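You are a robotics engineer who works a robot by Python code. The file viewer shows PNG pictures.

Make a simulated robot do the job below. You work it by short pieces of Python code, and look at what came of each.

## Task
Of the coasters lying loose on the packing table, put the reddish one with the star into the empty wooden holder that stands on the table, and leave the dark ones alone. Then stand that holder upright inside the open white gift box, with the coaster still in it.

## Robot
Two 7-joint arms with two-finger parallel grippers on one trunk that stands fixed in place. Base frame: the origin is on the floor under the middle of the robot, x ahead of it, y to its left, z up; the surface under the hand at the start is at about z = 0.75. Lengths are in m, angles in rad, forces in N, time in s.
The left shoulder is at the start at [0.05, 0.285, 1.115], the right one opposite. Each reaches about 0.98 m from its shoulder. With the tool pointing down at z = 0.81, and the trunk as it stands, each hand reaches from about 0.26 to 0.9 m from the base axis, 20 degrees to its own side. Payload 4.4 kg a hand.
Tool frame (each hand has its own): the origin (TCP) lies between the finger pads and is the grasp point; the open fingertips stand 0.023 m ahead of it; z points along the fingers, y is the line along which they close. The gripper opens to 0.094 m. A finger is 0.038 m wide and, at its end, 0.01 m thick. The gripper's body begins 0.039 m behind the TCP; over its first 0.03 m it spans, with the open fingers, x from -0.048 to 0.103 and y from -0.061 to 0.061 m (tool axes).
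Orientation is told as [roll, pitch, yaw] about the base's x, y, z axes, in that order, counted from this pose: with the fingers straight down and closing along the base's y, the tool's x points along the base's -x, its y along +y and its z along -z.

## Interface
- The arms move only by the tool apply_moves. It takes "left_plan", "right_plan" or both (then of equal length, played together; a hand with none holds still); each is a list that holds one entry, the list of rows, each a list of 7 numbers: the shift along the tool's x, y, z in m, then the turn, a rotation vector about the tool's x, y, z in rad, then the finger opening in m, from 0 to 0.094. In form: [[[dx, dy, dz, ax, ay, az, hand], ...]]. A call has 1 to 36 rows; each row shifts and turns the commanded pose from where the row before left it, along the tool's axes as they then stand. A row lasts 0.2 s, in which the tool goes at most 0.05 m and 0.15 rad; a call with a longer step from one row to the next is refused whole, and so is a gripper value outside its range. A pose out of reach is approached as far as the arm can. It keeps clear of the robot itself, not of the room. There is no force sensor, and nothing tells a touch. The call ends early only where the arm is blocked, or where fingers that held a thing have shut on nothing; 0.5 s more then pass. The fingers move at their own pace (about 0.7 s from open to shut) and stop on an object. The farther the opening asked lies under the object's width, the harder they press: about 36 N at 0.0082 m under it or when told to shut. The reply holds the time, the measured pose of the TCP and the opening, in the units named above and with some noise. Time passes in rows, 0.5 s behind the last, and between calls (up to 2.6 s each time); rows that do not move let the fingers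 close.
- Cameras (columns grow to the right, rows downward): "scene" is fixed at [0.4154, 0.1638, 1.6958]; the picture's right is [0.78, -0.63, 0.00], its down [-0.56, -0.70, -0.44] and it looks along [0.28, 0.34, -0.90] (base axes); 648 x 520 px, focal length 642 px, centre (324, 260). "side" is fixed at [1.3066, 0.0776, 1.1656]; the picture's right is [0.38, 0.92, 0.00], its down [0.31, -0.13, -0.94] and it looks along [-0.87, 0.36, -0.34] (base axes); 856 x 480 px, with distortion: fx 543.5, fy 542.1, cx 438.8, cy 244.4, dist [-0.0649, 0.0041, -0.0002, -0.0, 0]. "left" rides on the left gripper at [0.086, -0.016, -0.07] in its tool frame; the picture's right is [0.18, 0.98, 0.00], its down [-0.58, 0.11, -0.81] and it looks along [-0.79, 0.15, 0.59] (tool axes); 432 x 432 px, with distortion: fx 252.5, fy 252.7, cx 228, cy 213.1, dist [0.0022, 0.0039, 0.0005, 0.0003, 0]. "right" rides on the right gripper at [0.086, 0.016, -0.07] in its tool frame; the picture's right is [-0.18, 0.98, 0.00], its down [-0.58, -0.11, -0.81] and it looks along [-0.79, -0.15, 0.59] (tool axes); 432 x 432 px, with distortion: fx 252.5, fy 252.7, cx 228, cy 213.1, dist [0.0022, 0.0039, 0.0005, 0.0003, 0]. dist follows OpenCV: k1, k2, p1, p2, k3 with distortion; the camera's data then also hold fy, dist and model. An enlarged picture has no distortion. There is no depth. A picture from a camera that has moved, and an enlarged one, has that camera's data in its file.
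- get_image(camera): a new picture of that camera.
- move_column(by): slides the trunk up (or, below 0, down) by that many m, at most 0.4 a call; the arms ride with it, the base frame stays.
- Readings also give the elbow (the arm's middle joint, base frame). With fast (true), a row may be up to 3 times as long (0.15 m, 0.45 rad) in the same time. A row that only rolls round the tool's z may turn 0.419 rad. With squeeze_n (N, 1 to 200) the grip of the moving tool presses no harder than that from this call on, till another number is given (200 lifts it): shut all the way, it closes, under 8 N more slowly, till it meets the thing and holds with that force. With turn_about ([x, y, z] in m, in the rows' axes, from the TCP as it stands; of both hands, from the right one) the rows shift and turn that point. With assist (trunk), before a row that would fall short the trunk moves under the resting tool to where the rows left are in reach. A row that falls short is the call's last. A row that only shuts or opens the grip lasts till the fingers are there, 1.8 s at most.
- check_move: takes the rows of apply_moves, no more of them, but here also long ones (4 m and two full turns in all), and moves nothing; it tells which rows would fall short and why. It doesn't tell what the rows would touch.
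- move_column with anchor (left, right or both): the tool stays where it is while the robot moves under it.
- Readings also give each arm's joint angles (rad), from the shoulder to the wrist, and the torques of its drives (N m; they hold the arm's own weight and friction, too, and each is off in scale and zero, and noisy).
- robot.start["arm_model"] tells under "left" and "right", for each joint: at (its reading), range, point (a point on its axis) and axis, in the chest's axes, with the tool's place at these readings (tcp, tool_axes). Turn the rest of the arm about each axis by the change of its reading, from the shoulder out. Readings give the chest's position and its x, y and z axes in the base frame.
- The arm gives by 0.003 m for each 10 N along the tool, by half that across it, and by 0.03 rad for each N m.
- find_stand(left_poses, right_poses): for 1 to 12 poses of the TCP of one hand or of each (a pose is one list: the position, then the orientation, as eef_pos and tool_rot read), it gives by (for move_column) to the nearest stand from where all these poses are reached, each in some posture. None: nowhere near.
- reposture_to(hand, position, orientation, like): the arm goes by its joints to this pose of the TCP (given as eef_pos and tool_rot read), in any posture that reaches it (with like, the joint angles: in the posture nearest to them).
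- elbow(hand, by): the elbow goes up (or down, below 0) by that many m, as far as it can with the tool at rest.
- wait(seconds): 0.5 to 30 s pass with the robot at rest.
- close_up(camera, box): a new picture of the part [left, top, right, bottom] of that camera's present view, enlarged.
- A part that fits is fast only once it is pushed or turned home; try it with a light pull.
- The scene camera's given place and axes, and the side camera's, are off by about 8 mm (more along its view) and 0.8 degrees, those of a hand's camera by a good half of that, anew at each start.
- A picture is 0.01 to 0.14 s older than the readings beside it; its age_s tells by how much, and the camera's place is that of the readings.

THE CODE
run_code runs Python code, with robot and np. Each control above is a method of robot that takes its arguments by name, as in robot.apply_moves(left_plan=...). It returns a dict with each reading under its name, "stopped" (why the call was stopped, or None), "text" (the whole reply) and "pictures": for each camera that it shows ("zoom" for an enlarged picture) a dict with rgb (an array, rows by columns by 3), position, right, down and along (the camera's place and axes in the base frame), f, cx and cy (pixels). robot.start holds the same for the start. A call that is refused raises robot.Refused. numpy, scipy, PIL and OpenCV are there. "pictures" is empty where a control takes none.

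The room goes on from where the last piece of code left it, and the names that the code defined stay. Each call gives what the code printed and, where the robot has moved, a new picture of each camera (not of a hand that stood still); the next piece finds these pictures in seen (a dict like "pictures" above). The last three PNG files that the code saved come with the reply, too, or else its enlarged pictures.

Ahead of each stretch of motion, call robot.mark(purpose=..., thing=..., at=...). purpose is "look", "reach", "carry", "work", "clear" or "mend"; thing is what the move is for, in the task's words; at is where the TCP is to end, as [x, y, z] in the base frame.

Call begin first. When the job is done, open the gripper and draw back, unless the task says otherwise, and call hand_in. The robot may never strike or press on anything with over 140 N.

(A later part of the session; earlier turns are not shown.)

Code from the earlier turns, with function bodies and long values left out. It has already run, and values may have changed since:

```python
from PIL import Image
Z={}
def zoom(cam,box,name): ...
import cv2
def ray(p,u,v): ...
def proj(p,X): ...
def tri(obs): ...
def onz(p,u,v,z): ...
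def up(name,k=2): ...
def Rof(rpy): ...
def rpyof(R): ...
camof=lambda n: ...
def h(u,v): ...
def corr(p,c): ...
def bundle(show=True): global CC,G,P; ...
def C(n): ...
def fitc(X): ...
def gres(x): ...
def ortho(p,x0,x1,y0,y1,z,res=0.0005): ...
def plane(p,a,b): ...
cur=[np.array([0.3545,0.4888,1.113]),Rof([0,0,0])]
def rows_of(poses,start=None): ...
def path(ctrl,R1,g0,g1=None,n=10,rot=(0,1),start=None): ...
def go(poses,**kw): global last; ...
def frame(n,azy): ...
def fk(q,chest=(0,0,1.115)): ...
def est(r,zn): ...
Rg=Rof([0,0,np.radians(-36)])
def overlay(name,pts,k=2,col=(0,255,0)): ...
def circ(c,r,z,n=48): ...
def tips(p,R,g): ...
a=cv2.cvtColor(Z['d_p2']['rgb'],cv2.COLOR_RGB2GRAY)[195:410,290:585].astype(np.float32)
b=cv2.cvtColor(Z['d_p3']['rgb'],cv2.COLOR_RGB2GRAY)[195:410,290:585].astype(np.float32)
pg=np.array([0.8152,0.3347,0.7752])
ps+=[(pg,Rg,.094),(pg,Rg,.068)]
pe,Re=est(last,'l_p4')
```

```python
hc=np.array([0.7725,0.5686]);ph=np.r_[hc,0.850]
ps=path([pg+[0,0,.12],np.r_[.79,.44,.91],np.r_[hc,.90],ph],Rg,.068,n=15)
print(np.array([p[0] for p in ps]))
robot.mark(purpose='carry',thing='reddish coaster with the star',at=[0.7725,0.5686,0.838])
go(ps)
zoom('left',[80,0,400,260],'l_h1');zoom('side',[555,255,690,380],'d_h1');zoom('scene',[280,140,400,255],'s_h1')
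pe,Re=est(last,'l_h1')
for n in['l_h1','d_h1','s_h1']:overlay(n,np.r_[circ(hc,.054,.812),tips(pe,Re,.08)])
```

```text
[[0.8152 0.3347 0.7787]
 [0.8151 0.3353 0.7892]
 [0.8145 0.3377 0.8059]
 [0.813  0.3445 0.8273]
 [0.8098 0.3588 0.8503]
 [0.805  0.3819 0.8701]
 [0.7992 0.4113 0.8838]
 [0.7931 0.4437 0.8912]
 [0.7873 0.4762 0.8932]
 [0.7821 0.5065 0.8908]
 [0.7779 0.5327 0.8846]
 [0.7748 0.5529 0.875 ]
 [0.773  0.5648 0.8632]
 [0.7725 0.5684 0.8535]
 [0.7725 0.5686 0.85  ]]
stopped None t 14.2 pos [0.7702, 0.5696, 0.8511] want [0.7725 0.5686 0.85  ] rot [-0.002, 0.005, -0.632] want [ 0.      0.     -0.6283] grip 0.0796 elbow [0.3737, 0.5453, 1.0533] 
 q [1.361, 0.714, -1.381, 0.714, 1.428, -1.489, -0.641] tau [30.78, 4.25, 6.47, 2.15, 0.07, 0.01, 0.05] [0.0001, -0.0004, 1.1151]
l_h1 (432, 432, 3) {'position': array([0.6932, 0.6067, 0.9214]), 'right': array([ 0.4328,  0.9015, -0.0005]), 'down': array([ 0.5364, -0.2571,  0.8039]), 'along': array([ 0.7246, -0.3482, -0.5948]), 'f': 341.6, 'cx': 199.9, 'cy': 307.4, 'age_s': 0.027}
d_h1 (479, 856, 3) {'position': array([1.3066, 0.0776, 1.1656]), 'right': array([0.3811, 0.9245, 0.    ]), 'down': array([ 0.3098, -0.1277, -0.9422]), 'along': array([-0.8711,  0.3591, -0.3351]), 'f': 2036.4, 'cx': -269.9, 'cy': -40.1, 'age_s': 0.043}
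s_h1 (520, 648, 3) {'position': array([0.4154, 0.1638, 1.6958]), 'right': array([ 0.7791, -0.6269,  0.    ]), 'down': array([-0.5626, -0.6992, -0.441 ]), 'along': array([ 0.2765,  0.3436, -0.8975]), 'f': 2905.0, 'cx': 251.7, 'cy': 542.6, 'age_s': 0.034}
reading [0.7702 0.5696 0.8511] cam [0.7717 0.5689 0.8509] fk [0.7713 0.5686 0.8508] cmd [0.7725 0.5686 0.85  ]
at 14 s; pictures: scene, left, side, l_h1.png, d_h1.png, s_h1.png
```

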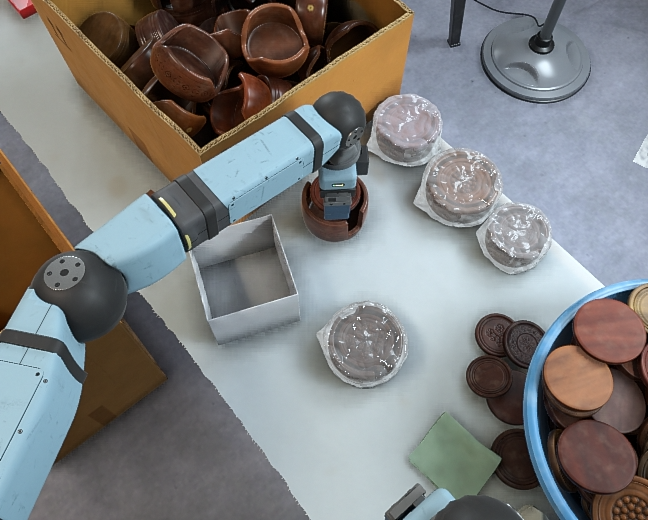

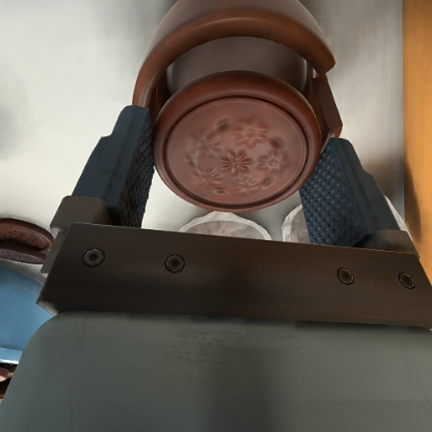

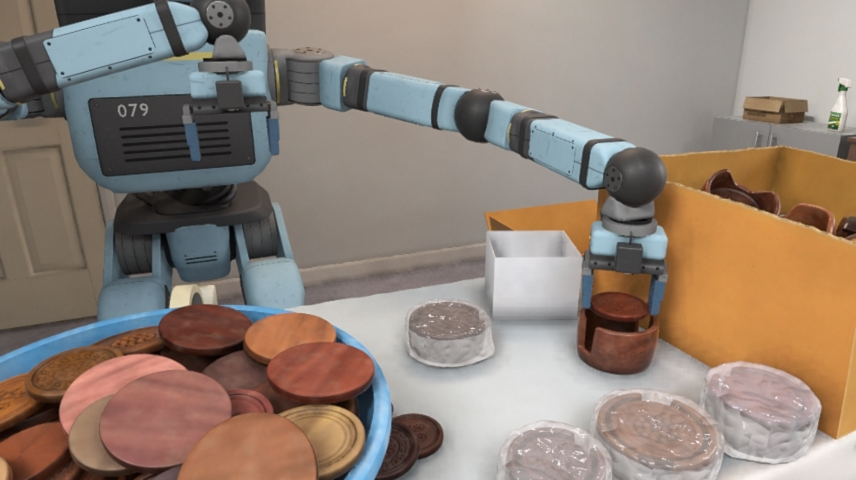

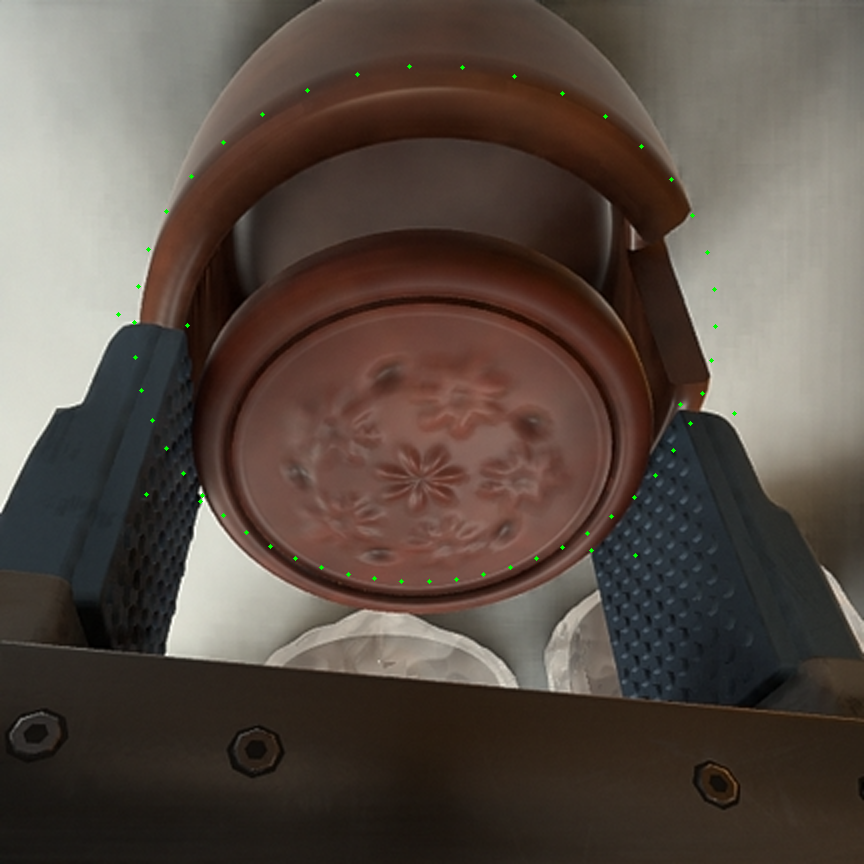

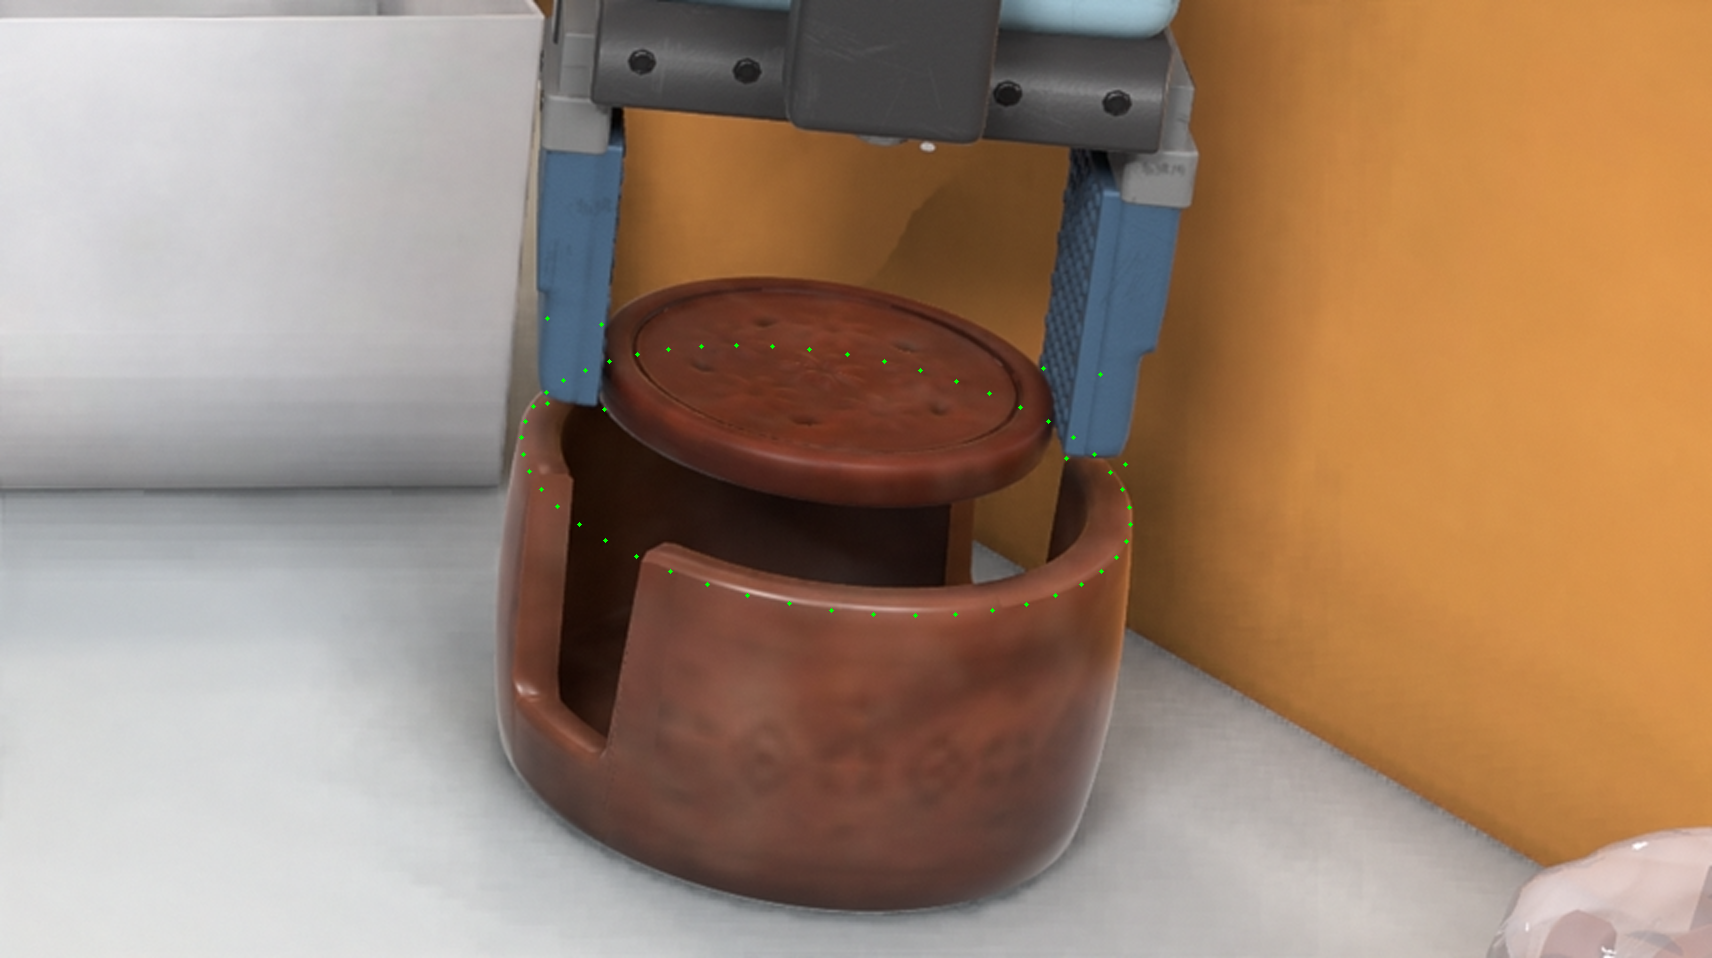

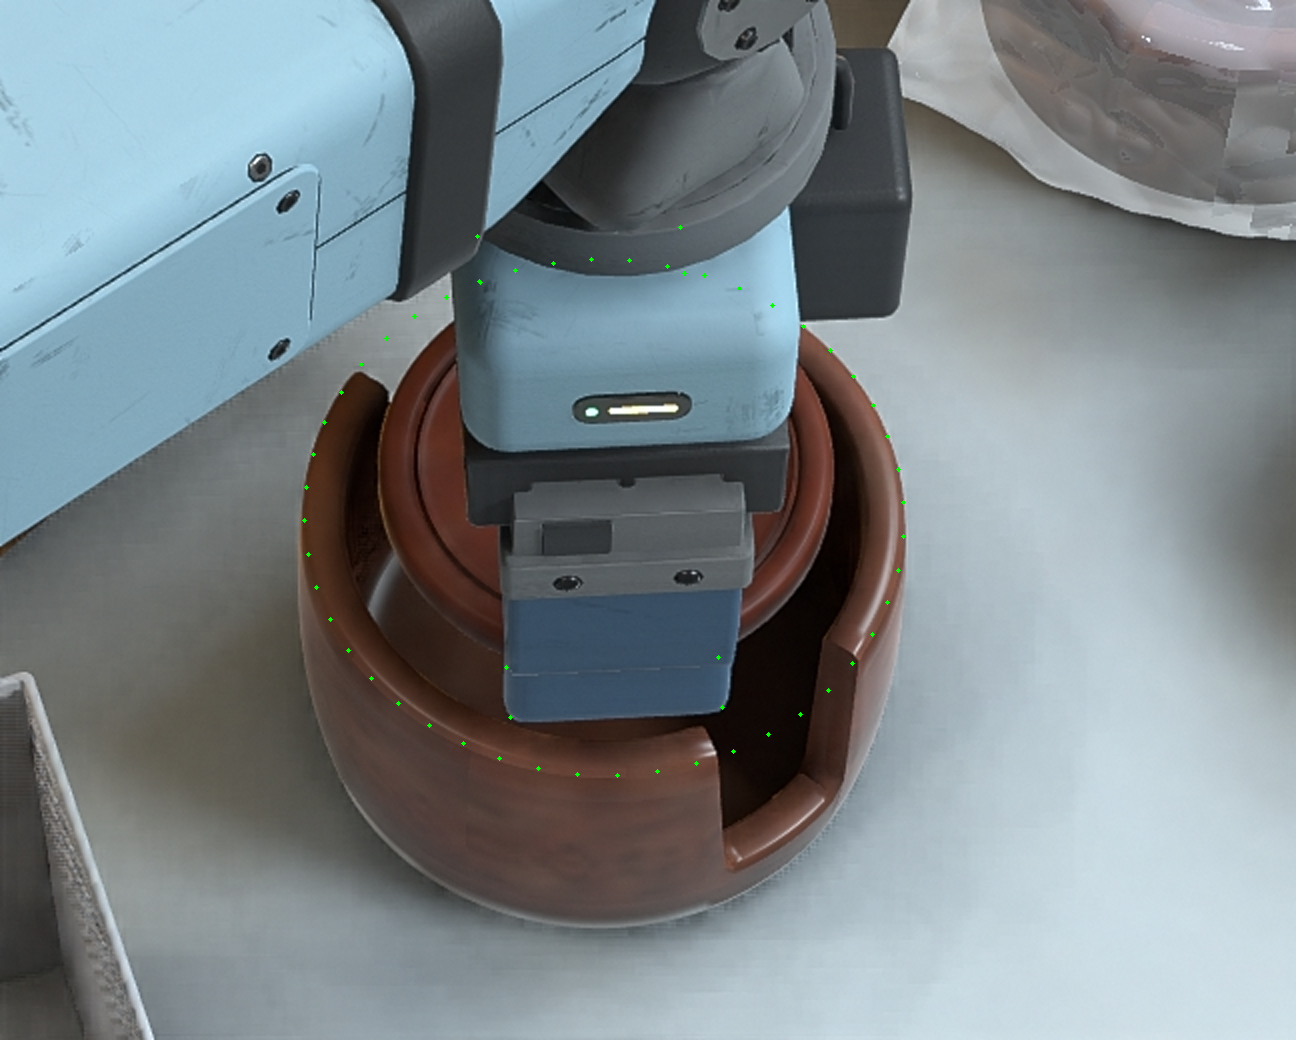

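```python
cur[0]=np.array([0.7713,0.5688,0.8509]);pr=np.array([0.7721,0.5686,0.8378])
robot.mark(purpose='carry',thing='reddish coaster with the star',at=[float(v) for v in pr])
ps=path([pr],Rg,.068,n=3)+[(pr,Rg,.068),(pr,Rg,.068),(pr,Rg,.090)]
go(ps)
zoom('left',[80,0,400,260],'l_h2');zoom('side',[555,255,690,380],'d_h2');zoom('scene',[280,140,400,255],'s_h2')
pe,Re=est(last,'l_h2')
for n in['l_h2','d_h2','s_h2']:overlay(n,np.r_[circ(hc,.054,.812)])
```

```text
stopped None t 15.7 pos [0.772, 0.5695, 0.838] want [0.7721 0.5686 0.8378] rot [-0.002, 0.005, -0.632] want [ 0.      0.     -0.6283] grip 0.0895 elbow [0.3758, 0.5386, 1.0452] 
 q [1.344, 0.703, -1.377, 0.693, 1.424, -1.471, -0.651] tau [31.36, 5.26, 6.13, 2.51, 0.18, -0.08, -0.04] [0.0001, -0.0005, 1.1151]
l_h2 (432, 432, 3) {'position': array([0.6934, 0.6065, 0.9089]), 'right': array([ 0.4327,  0.9015, -0.0022]), 'down': array([ 0.5372, -0.2558,  0.8037]), 'along': array([ 0.724 , -0.3489, -0.595 ]), 'f': 341.6, 'cx': 199.9, 'cy': 307.4, 'age_s': 0.052}
d_h2 (479, 856, 3) {'position': array([1.3066, 0.0776, 1.1656]), 'right': array([0.3811, 0.9245, 0.    ]), 'down': array([ 0.3098, -0.1277, -0.9422]), 'along': array([-0.8711,  0.3591, -0.3351]), 'f': 2036.4, 'cx': -269.9, 'cy': -40.1, 'age_s': 0.034}
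s_h2 (520, 648, 3) {'position': array([0.4154, 0.1638, 1.6958]), 'right': array([ 0.7791, -0.6269,  0.    ]), 'down': array([-0.5626, -0.6992, -0.441 ]), 'along': array([ 0.2765,  0.3436, -0.8975]), 'f': 2905.0, 'cx': 251.7, 'cy': 542.6, 'age_s': 0.025}
reading [0.772  0.5695 0.838 ] cam [0.7719 0.5687 0.8384] fk [0.772  0.5692 0.8377] cmd [0.7721 0.5686 0.8378]
at 16 s; pictures: scene, left, side, l_h2.png, d_h2.png, s_h2.png
```

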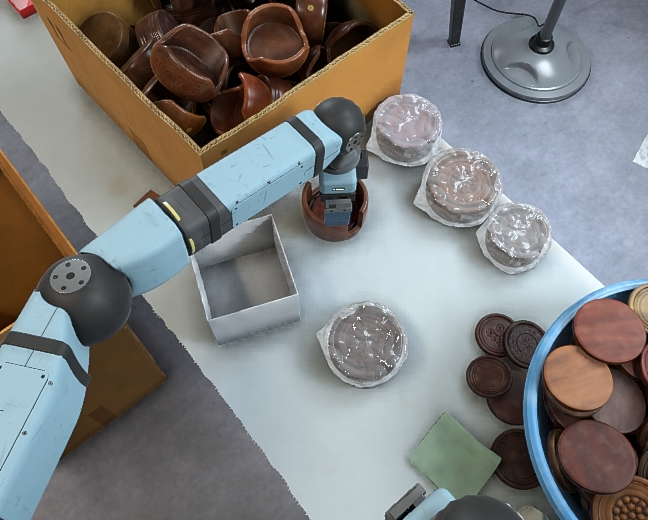

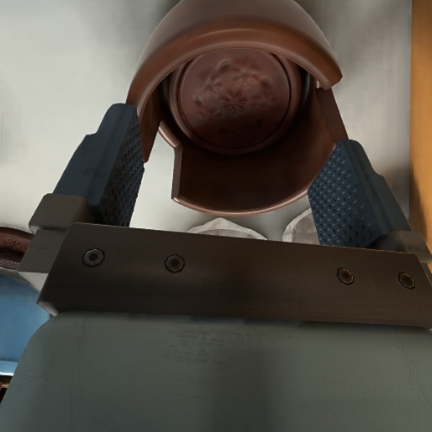

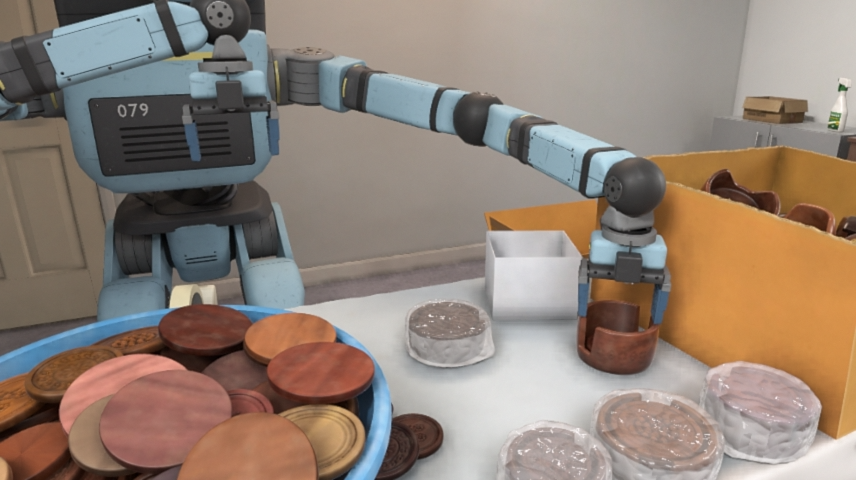

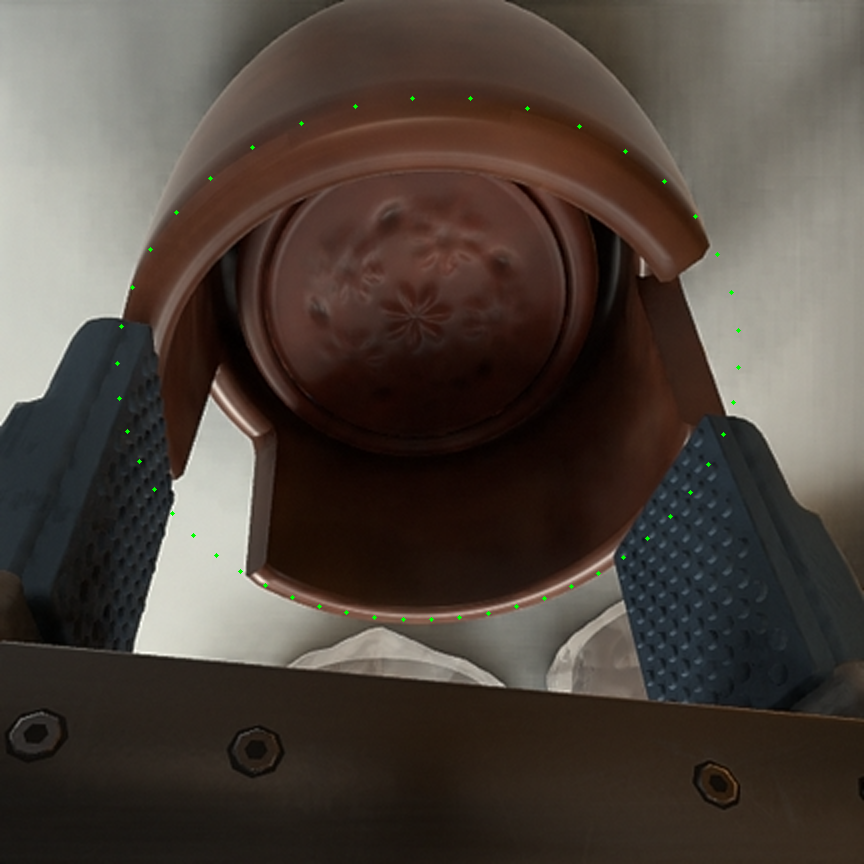

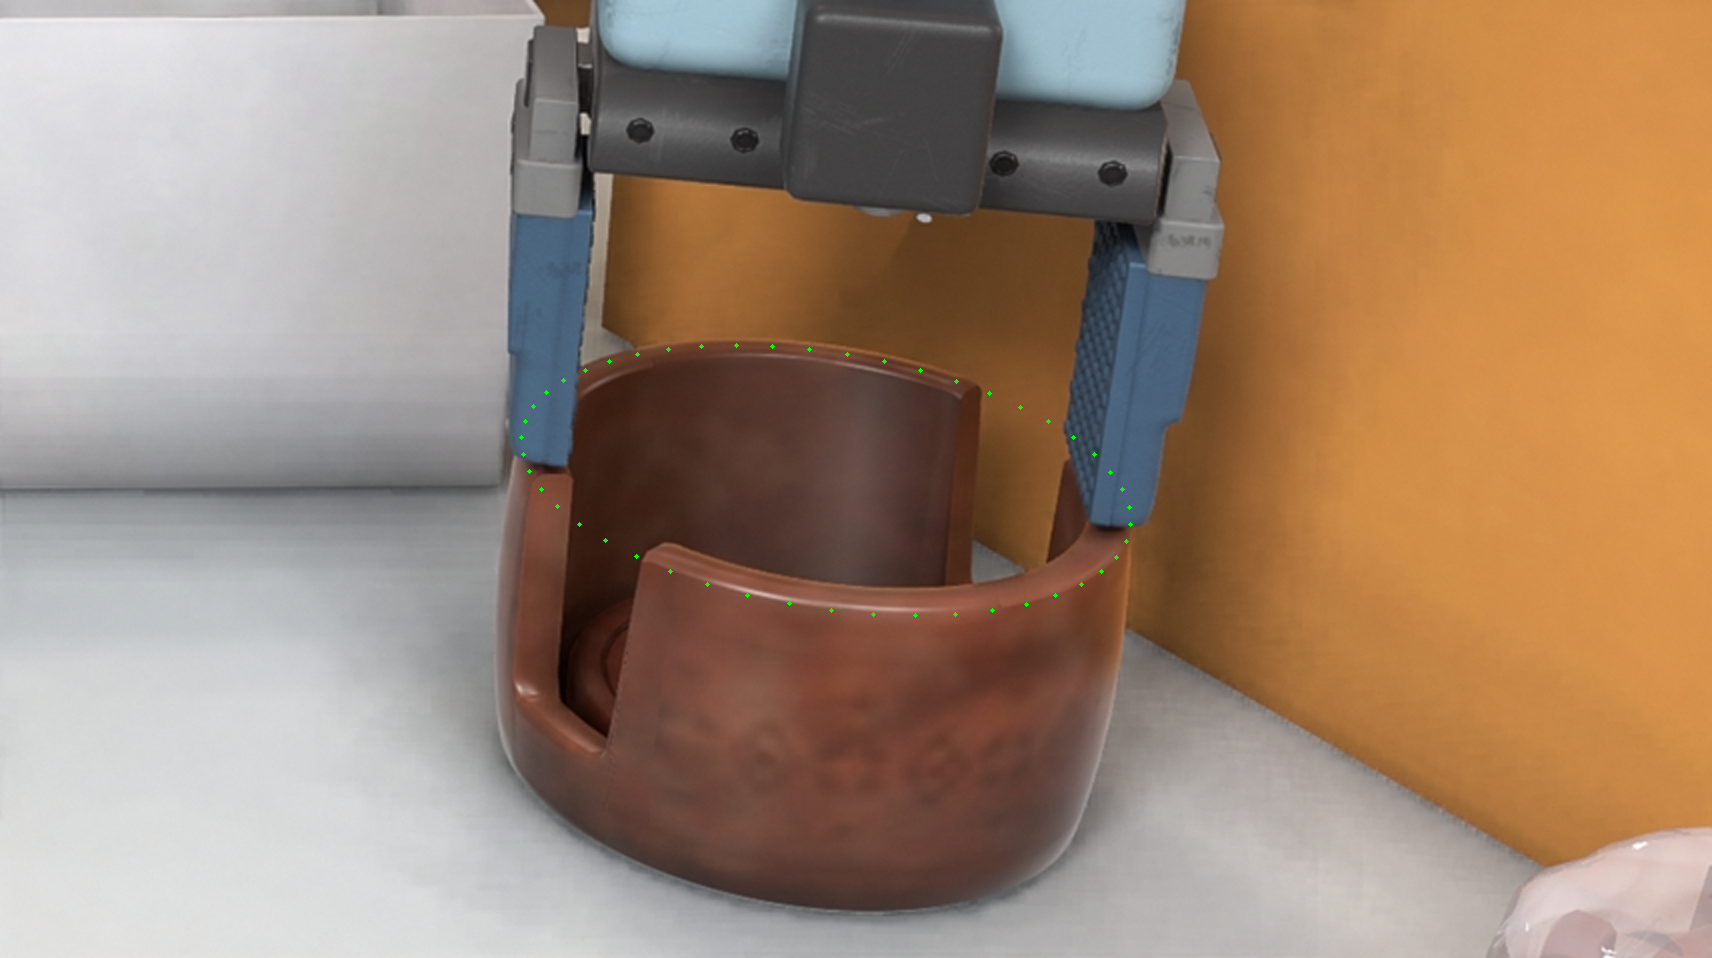

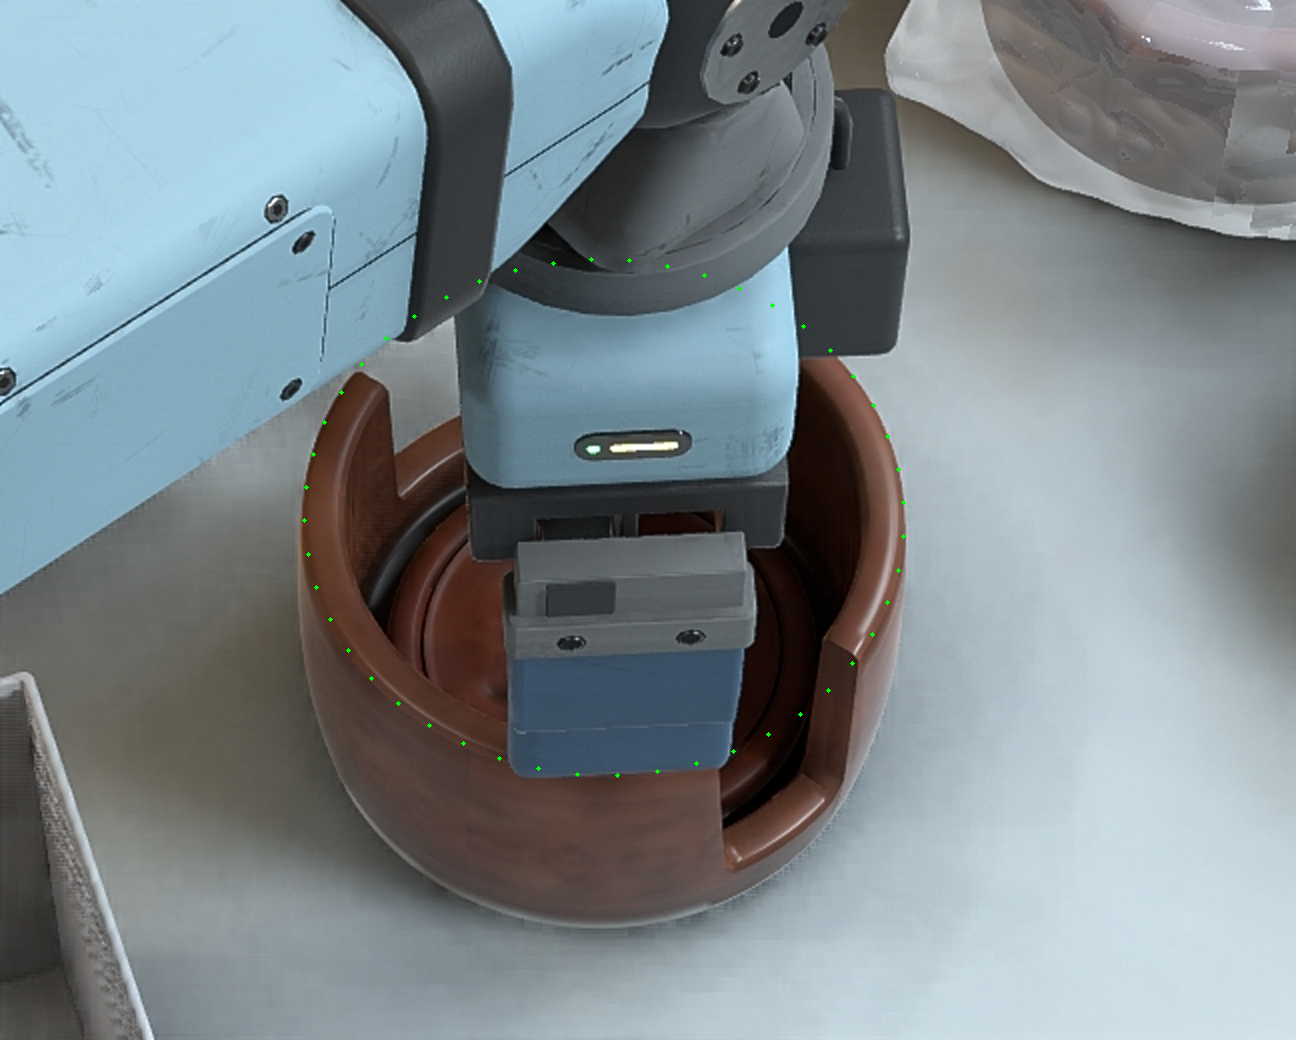

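```python
cur[0]=np.array([0.7720,0.5690,0.8380]);hc=np.array([0.7724,0.5685])
az=np.radians(218);Rh=Rof([0,0,az-np.radians(270)]);pw=np.r_[hc+0.0488*np.array([np.cos(az),np.sin(az)]),0.8220]
ps=path([cur[0]+[0,0,.014],pw+[0,0,.04],pw+[0,0,.03],pw],Rh,.090,.030,n=9,rot=(0,.65))
print(np.array([np.r_[p[0],p[2]] for p in ps]))
robot.mark(purpose='reach',thing='wooden holder',at=[float(v) for v in pw])
go(ps,squeeze_n=200)
zoom('left',[100,30,400,280],'l_w1');zoom('side',[545,255,680,380],'d_w1')
pe,Re=est(last,'l_w1')
for n in['l_w1','d_w1']:overlay(n,np.r_[circ(hc,.054,.812),tips(pe,Re,.03)])
```

```text
[[0.7716 0.5687 0.8403 0.0872]
 [0.7682 0.5659 0.8453 0.0792]
 [0.761  0.5601 0.8501 0.0669]
 [0.7513 0.5524 0.853  0.0519]
 [0.7409 0.544  0.8513 0.0358]
 [0.735  0.5393 0.8415 0.03  ]
 [0.734  0.5385 0.8312 0.03  ]
 [0.7339 0.5385 0.8244 0.03  ]
 [0.7339 0.5385 0.822  0.03  ]]
stopped None t 18.1 pos [0.735, 0.5367, 0.8239] want [0.7339 0.5385 0.822 ] rot [0.001, 0.005, -0.904] want [ 0.      0.     -0.9076] grip 0.0306 elbow [0.3413, 0.5795, 1.0409] 
 q [1.309, 0.822, -1.415, 0.984, 1.44, -1.442, -0.747] tau [28.66, 6.03, 7.94, 1.83, 0.08, -0.1, 0.17] [0.0001, -0.0005, 1.1142]
l_w1 (432, 432, 3) {'position': array([0.6697, 0.5945, 0.8925]), 'right': array([0.6574, 0.7536, 0.001 ]), 'down': array([ 0.448 , -0.3919,  0.8035]), 'along': array([ 0.6059, -0.5277, -0.5953]), 'f': 364.2, 'cx': 184.4, 'cy': 299.5, 'age_s': 0.032}
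d_w1 (479, 856, 3) {'position': array([1.3066, 0.0776, 1.1656]), 'right': array([0.3811, 0.9245, 0.    ]), 'down': array([ 0.3098, -0.1277, -0.9422]), 'along': array([-0.8711,  0.3591, -0.3351]), 'f': 2039.1, 'cx': -232.1, 'cy': -40.1, 'age_s': 0.048}
reading [0.735  0.5367 0.8239] cam [0.7353 0.5371 0.8221] fk [0.7357 0.5376 0.8243] cmd [0.7339 0.5385 0.822 ]
at 18 s; pictures: scene, left, side, l_w1.png, d_w1.png
```

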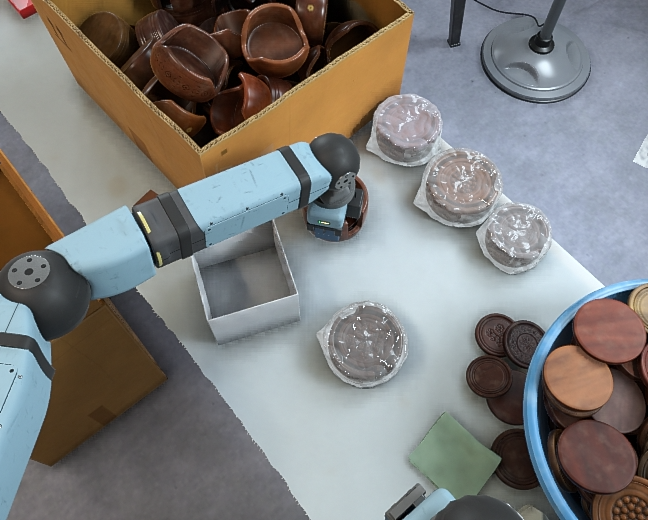

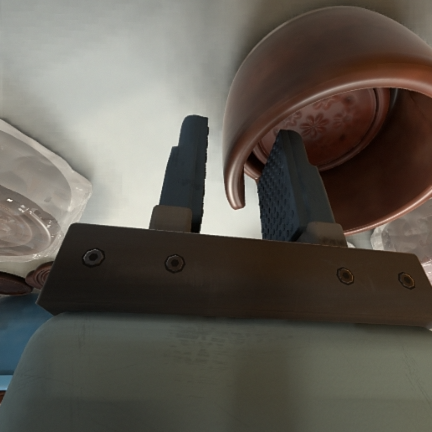

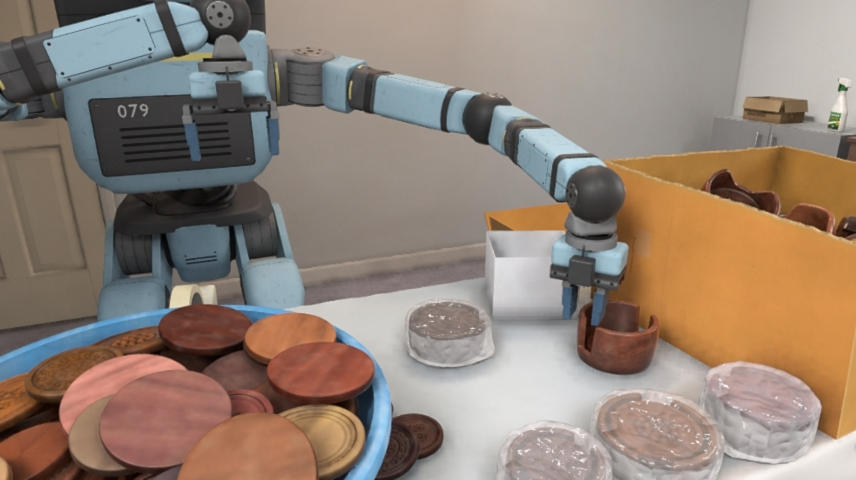

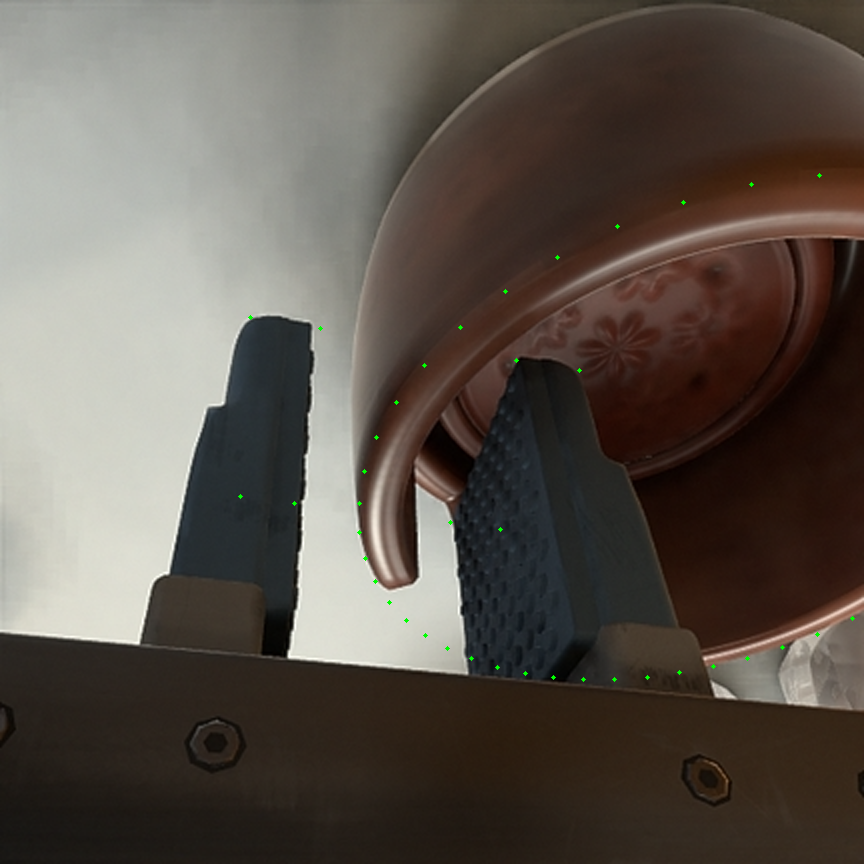

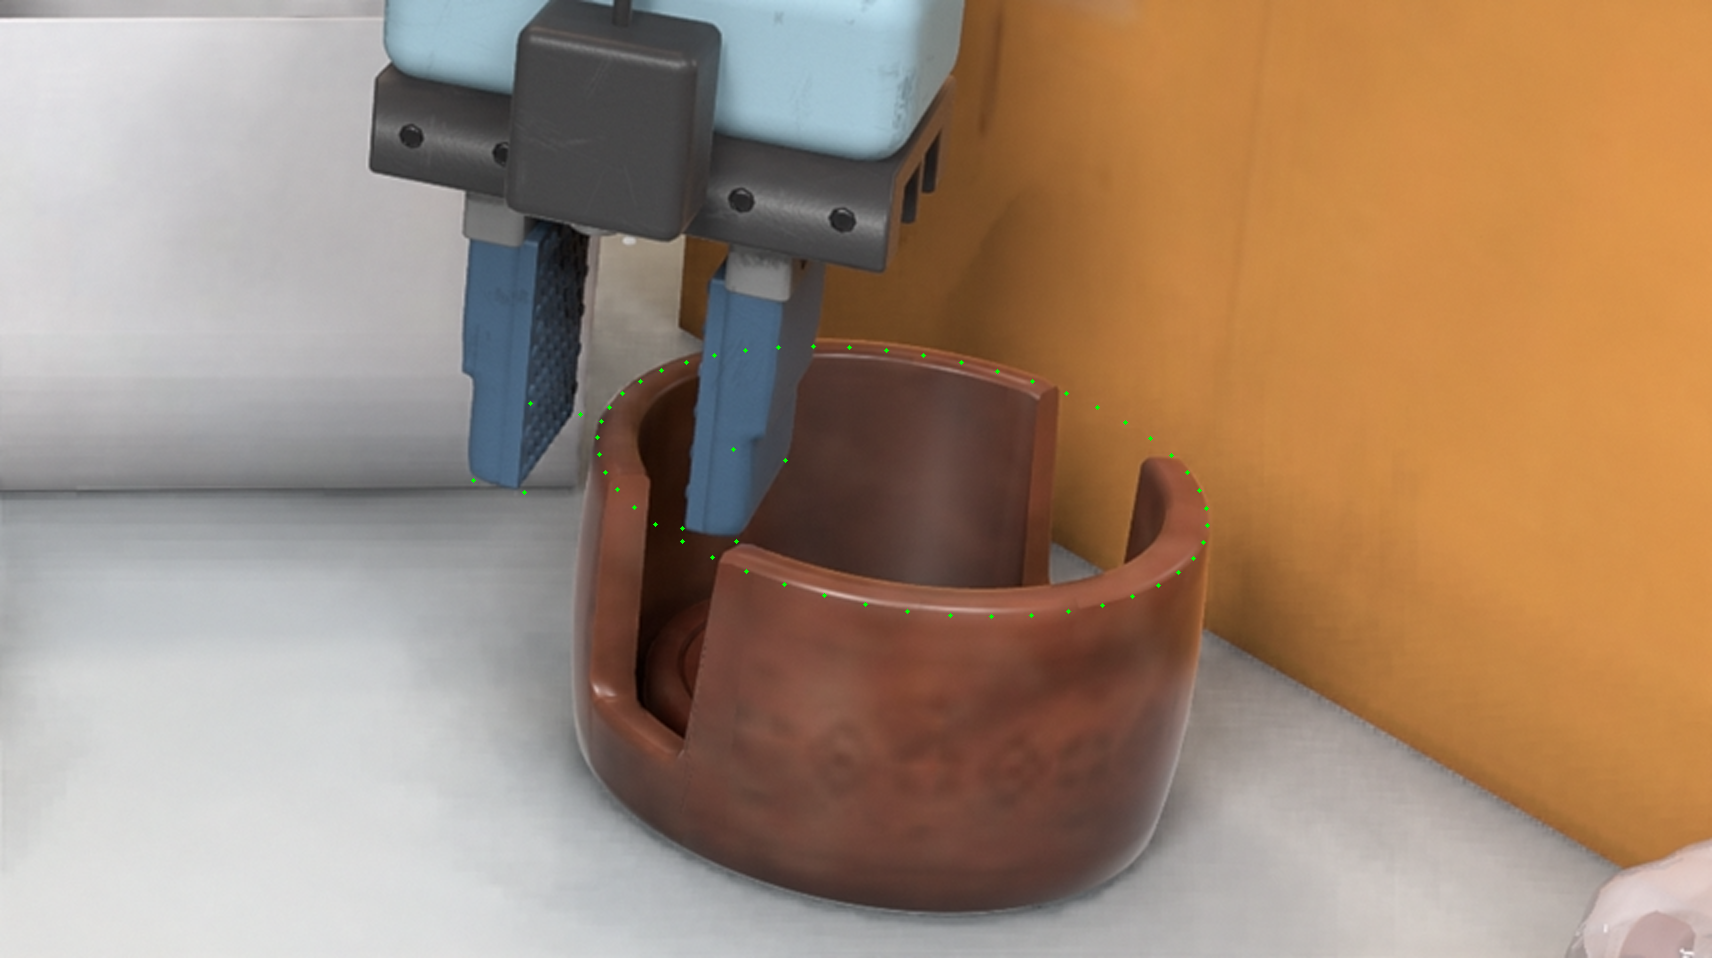

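```python
cur[0]=np.array([0.7350,0.5374,0.8234])
go([(pw,Rh,.024),(pw,Rh,0.0)])
zoom('left',[130,0,432,280],'l_w2');zoom('side',[545,255,680,380],'d_w2')
pe,Re=est(last,'l_w2')
for n in['l_w2','d_w2']:overlay(n,np.r_[circ(hc,.054,.812),tips(pe,Re,last['left_gripper_width'])])
```

```text
stopped None t 18.7 pos [0.735, 0.5387, 0.8229] want [0.7339 0.5385 0.822 ] rot [-0.001, 0.003, -0.904] want [ 0.      0.     -0.9076] grip 0.0108 elbow [0.341, 0.5782, 1.0394] 
 q [1.307, 0.824, -1.415, 0.986, 1.442, -1.442, -0.749] tau [27.03, 5.16, 8.2, 0.91, 0.02, -0.18, 0.03] [0.0001, -0.0006, 1.1142]
l_w2 (432, 432, 3) {'position': array([0.6674, 0.5943, 0.8932]), 'right': array([0.6602, 0.7511, 0.002 ]), 'down': array([ 0.4452, -0.3934,  0.8044]), 'along': array([ 0.605 , -0.5301, -0.5941]), 'f': 362.2, 'cx': 140.5, 'cy': 320.3, 'age_s': 0.047}
d_w2 (479, 856, 3) {'position': array([1.3066, 0.0776, 1.1656]), 'right': array([0.3811, 0.9245, 0.    ]), 'down': array([ 0.3098, -0.1277, -0.9422]), 'along': array([-0.8711,  0.3591, -0.3351]), 'f': 2039.1, 'cx': -232.1, 'cy': -40.1, 'age_s': 0.029}
reading [0.735  0.5387 0.8229] cam [0.733  0.5367 0.8229] fk [0.7345 0.5379 0.8231] cmd [0.7339 0.5385 0.822 ]
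at 19 s; pictures: scene, left, side, l_w2.png, d_w2.png
```

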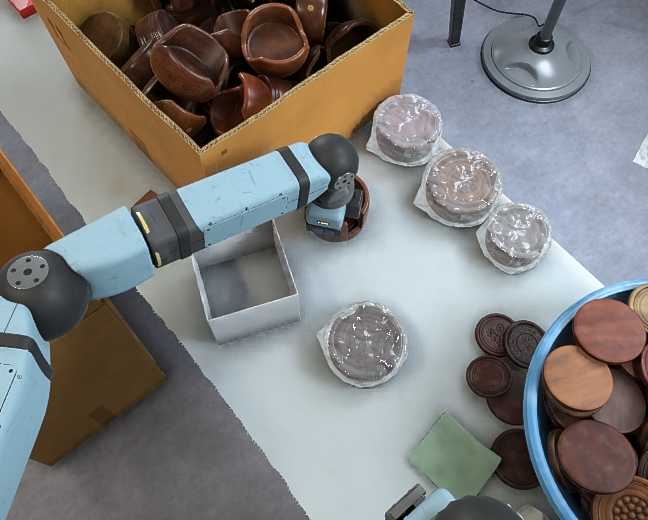

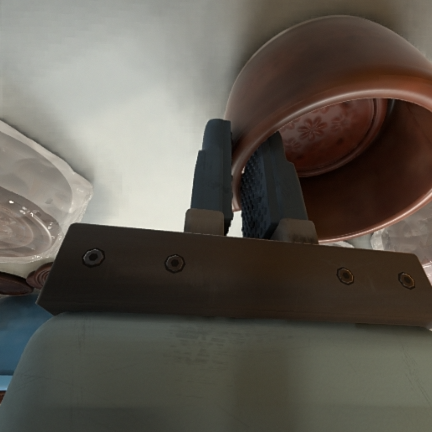

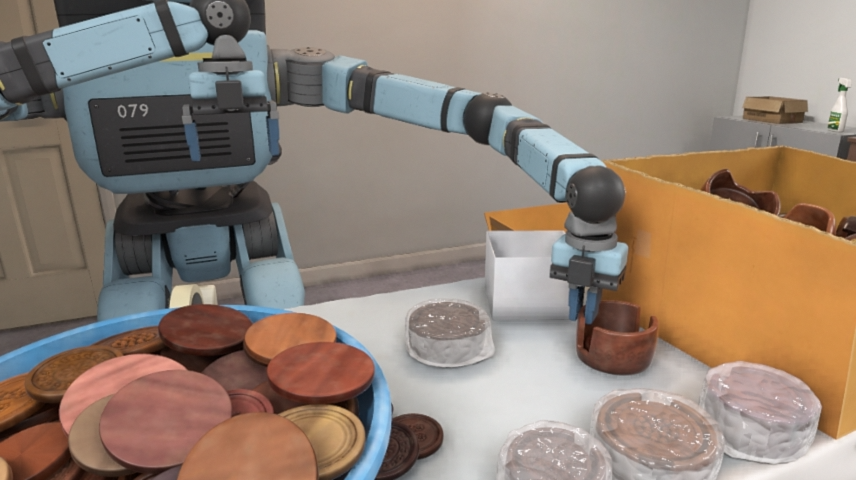

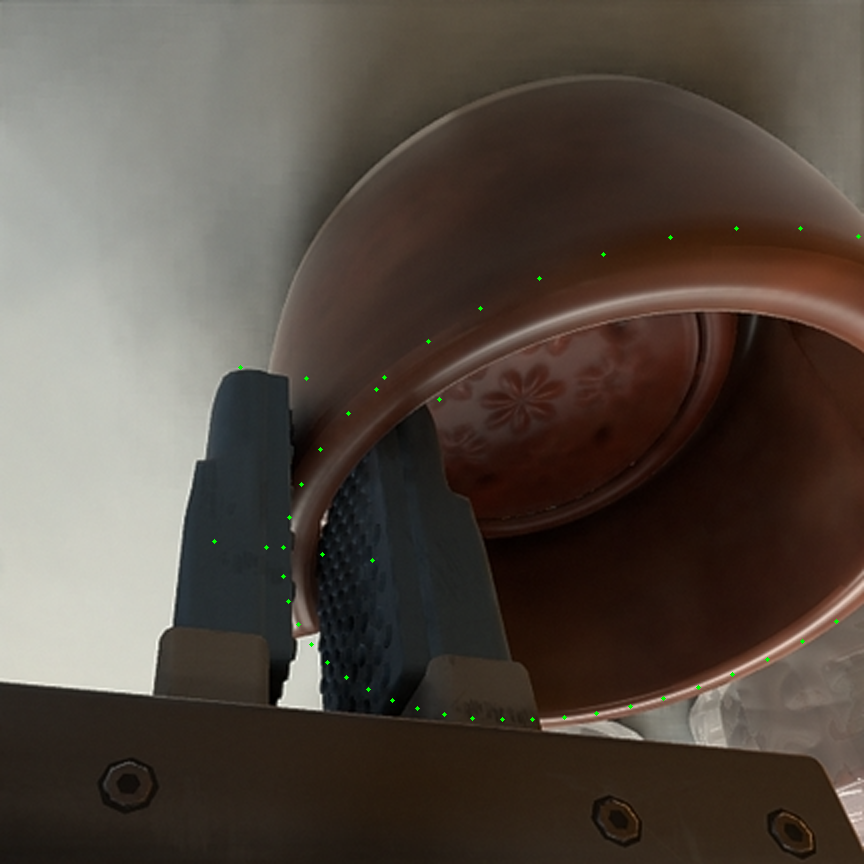

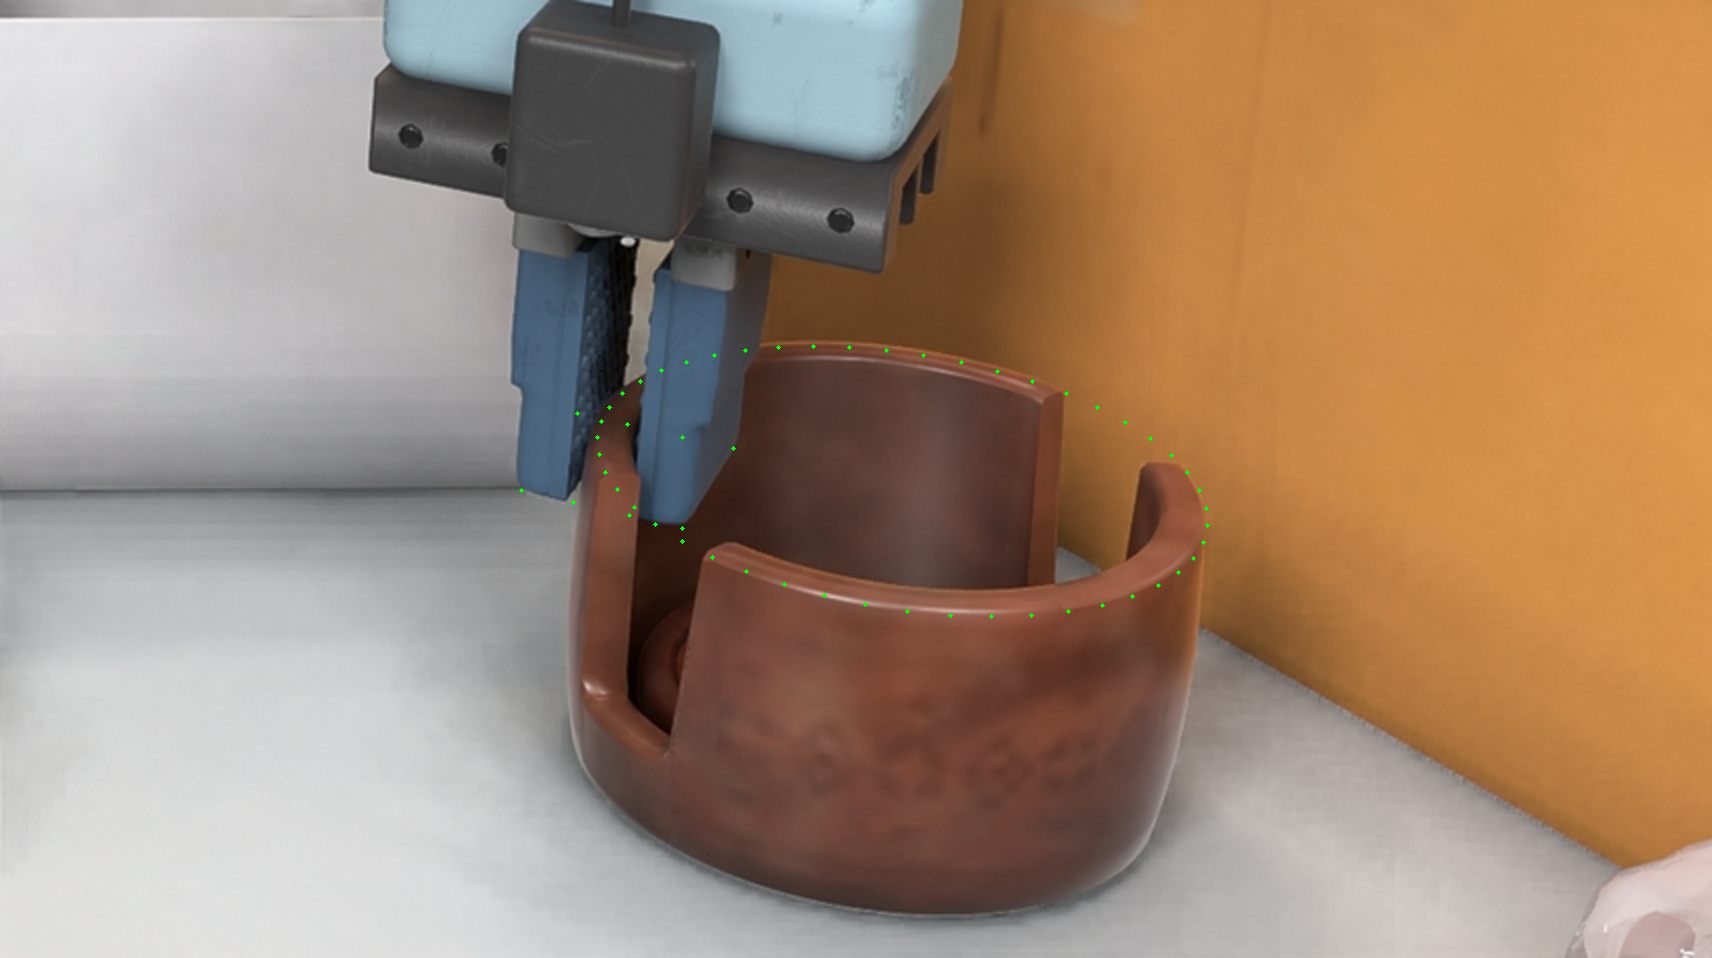

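```python
u=(P['B']-P['A']+P['C']-P['D'])[:2]/2;v=(P['A']-P['D']+P['B']-P['C'])[:2]/2;Lu,Lv=np.linalg.norm(u),np.linalg.norm(v);u/=Lu;v/=Lv
bc=np.mean([P[k] for k in 'ABCD'],0)[:2];bis=(u+v)/np.linalg.norm(u+v);hb=bc+bis*0.006;pb=np.r_[hb-bis*0.0488,0.825]
Rb=Rof([0,0,np.arctan2(bis[1],bis[0])-np.pi/2]);print(Lu,Lv,bc,hb,pb,rpyof(Rb))
cur[0]=np.array([0.7342,0.5378,0.8230]);pw0=cur[0].copy()
robot.mark(purpose='carry',thing='wooden holder with the coaster',at=[float(x) for x in pb])
go(path([pw0+[0,0,.035]],Rh,0.0,n=5))
zoom('left',[130,0,432,280],'l_w3');zoom('side',[545,240,680,380],'d_w3')
pe,Re=est(last,'l_w3')
for n in['l_w3','d_w3']:overlay(n,np.r_[circ(hc,.054,.812+.035),tips(pe,Re,last['left_gripper_width'])])
```

```text
0.1327324835351391 0.13795226432901167 [0.5709 0.545 ] [0.5765 0.5474] [0.5317 0.528  0.825 ] [ 0.      0.     -1.1623]
stopped None t 20.1 pos [0.7336, 0.5399, 0.8557] want [0.7342 0.5378 0.858 ] rot [-0.003, 0.003, -0.903] want [ 0.      0.     -0.9076] grip 0.0108 elbow [0.338, 0.5854, 1.05] 
 q [1.342, 0.843, -1.398, 1.016, 1.438, -1.496, -0.738] tau [30.6, 4.66, 9.44, 1.52, 0.15, -0.02, 0.05] [0.0001, 0.0005, 1.1151]
l_w3 (432, 432, 3) {'position': array([0.6674, 0.5952, 0.9259]), 'right': array([ 0.6582,  0.7529, -0.0015]), 'down': array([ 0.4484, -0.3904,  0.8041]), 'along': array([ 0.6047, -0.5299, -0.5946]), 'f': 362.2, 'cx': 140.5, 'cy': 320.3, 'age_s': 0.043}
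d_w3 (479, 856, 3) {'position': array([1.3066, 0.0776, 1.1656]), 'right': array([0.3811, 0.9245, 0.    ]), 'down': array([ 0.3098, -0.1277, -0.9422]), 'along': array([-0.8711,  0.3591, -0.3351]), 'f': 1823.2, 'cx': -162.3, 'cy': 14.8, 'age_s': 0.025}
reading [0.7336 0.5399 0.8557] cam [0.7329 0.5376 0.8556] fk [0.7331 0.5402 0.8555] cmd [0.7342 0.5378 0.858 ]
at 20 s; pictures: scene, left, side, l_w3.png, d_w3.png
```

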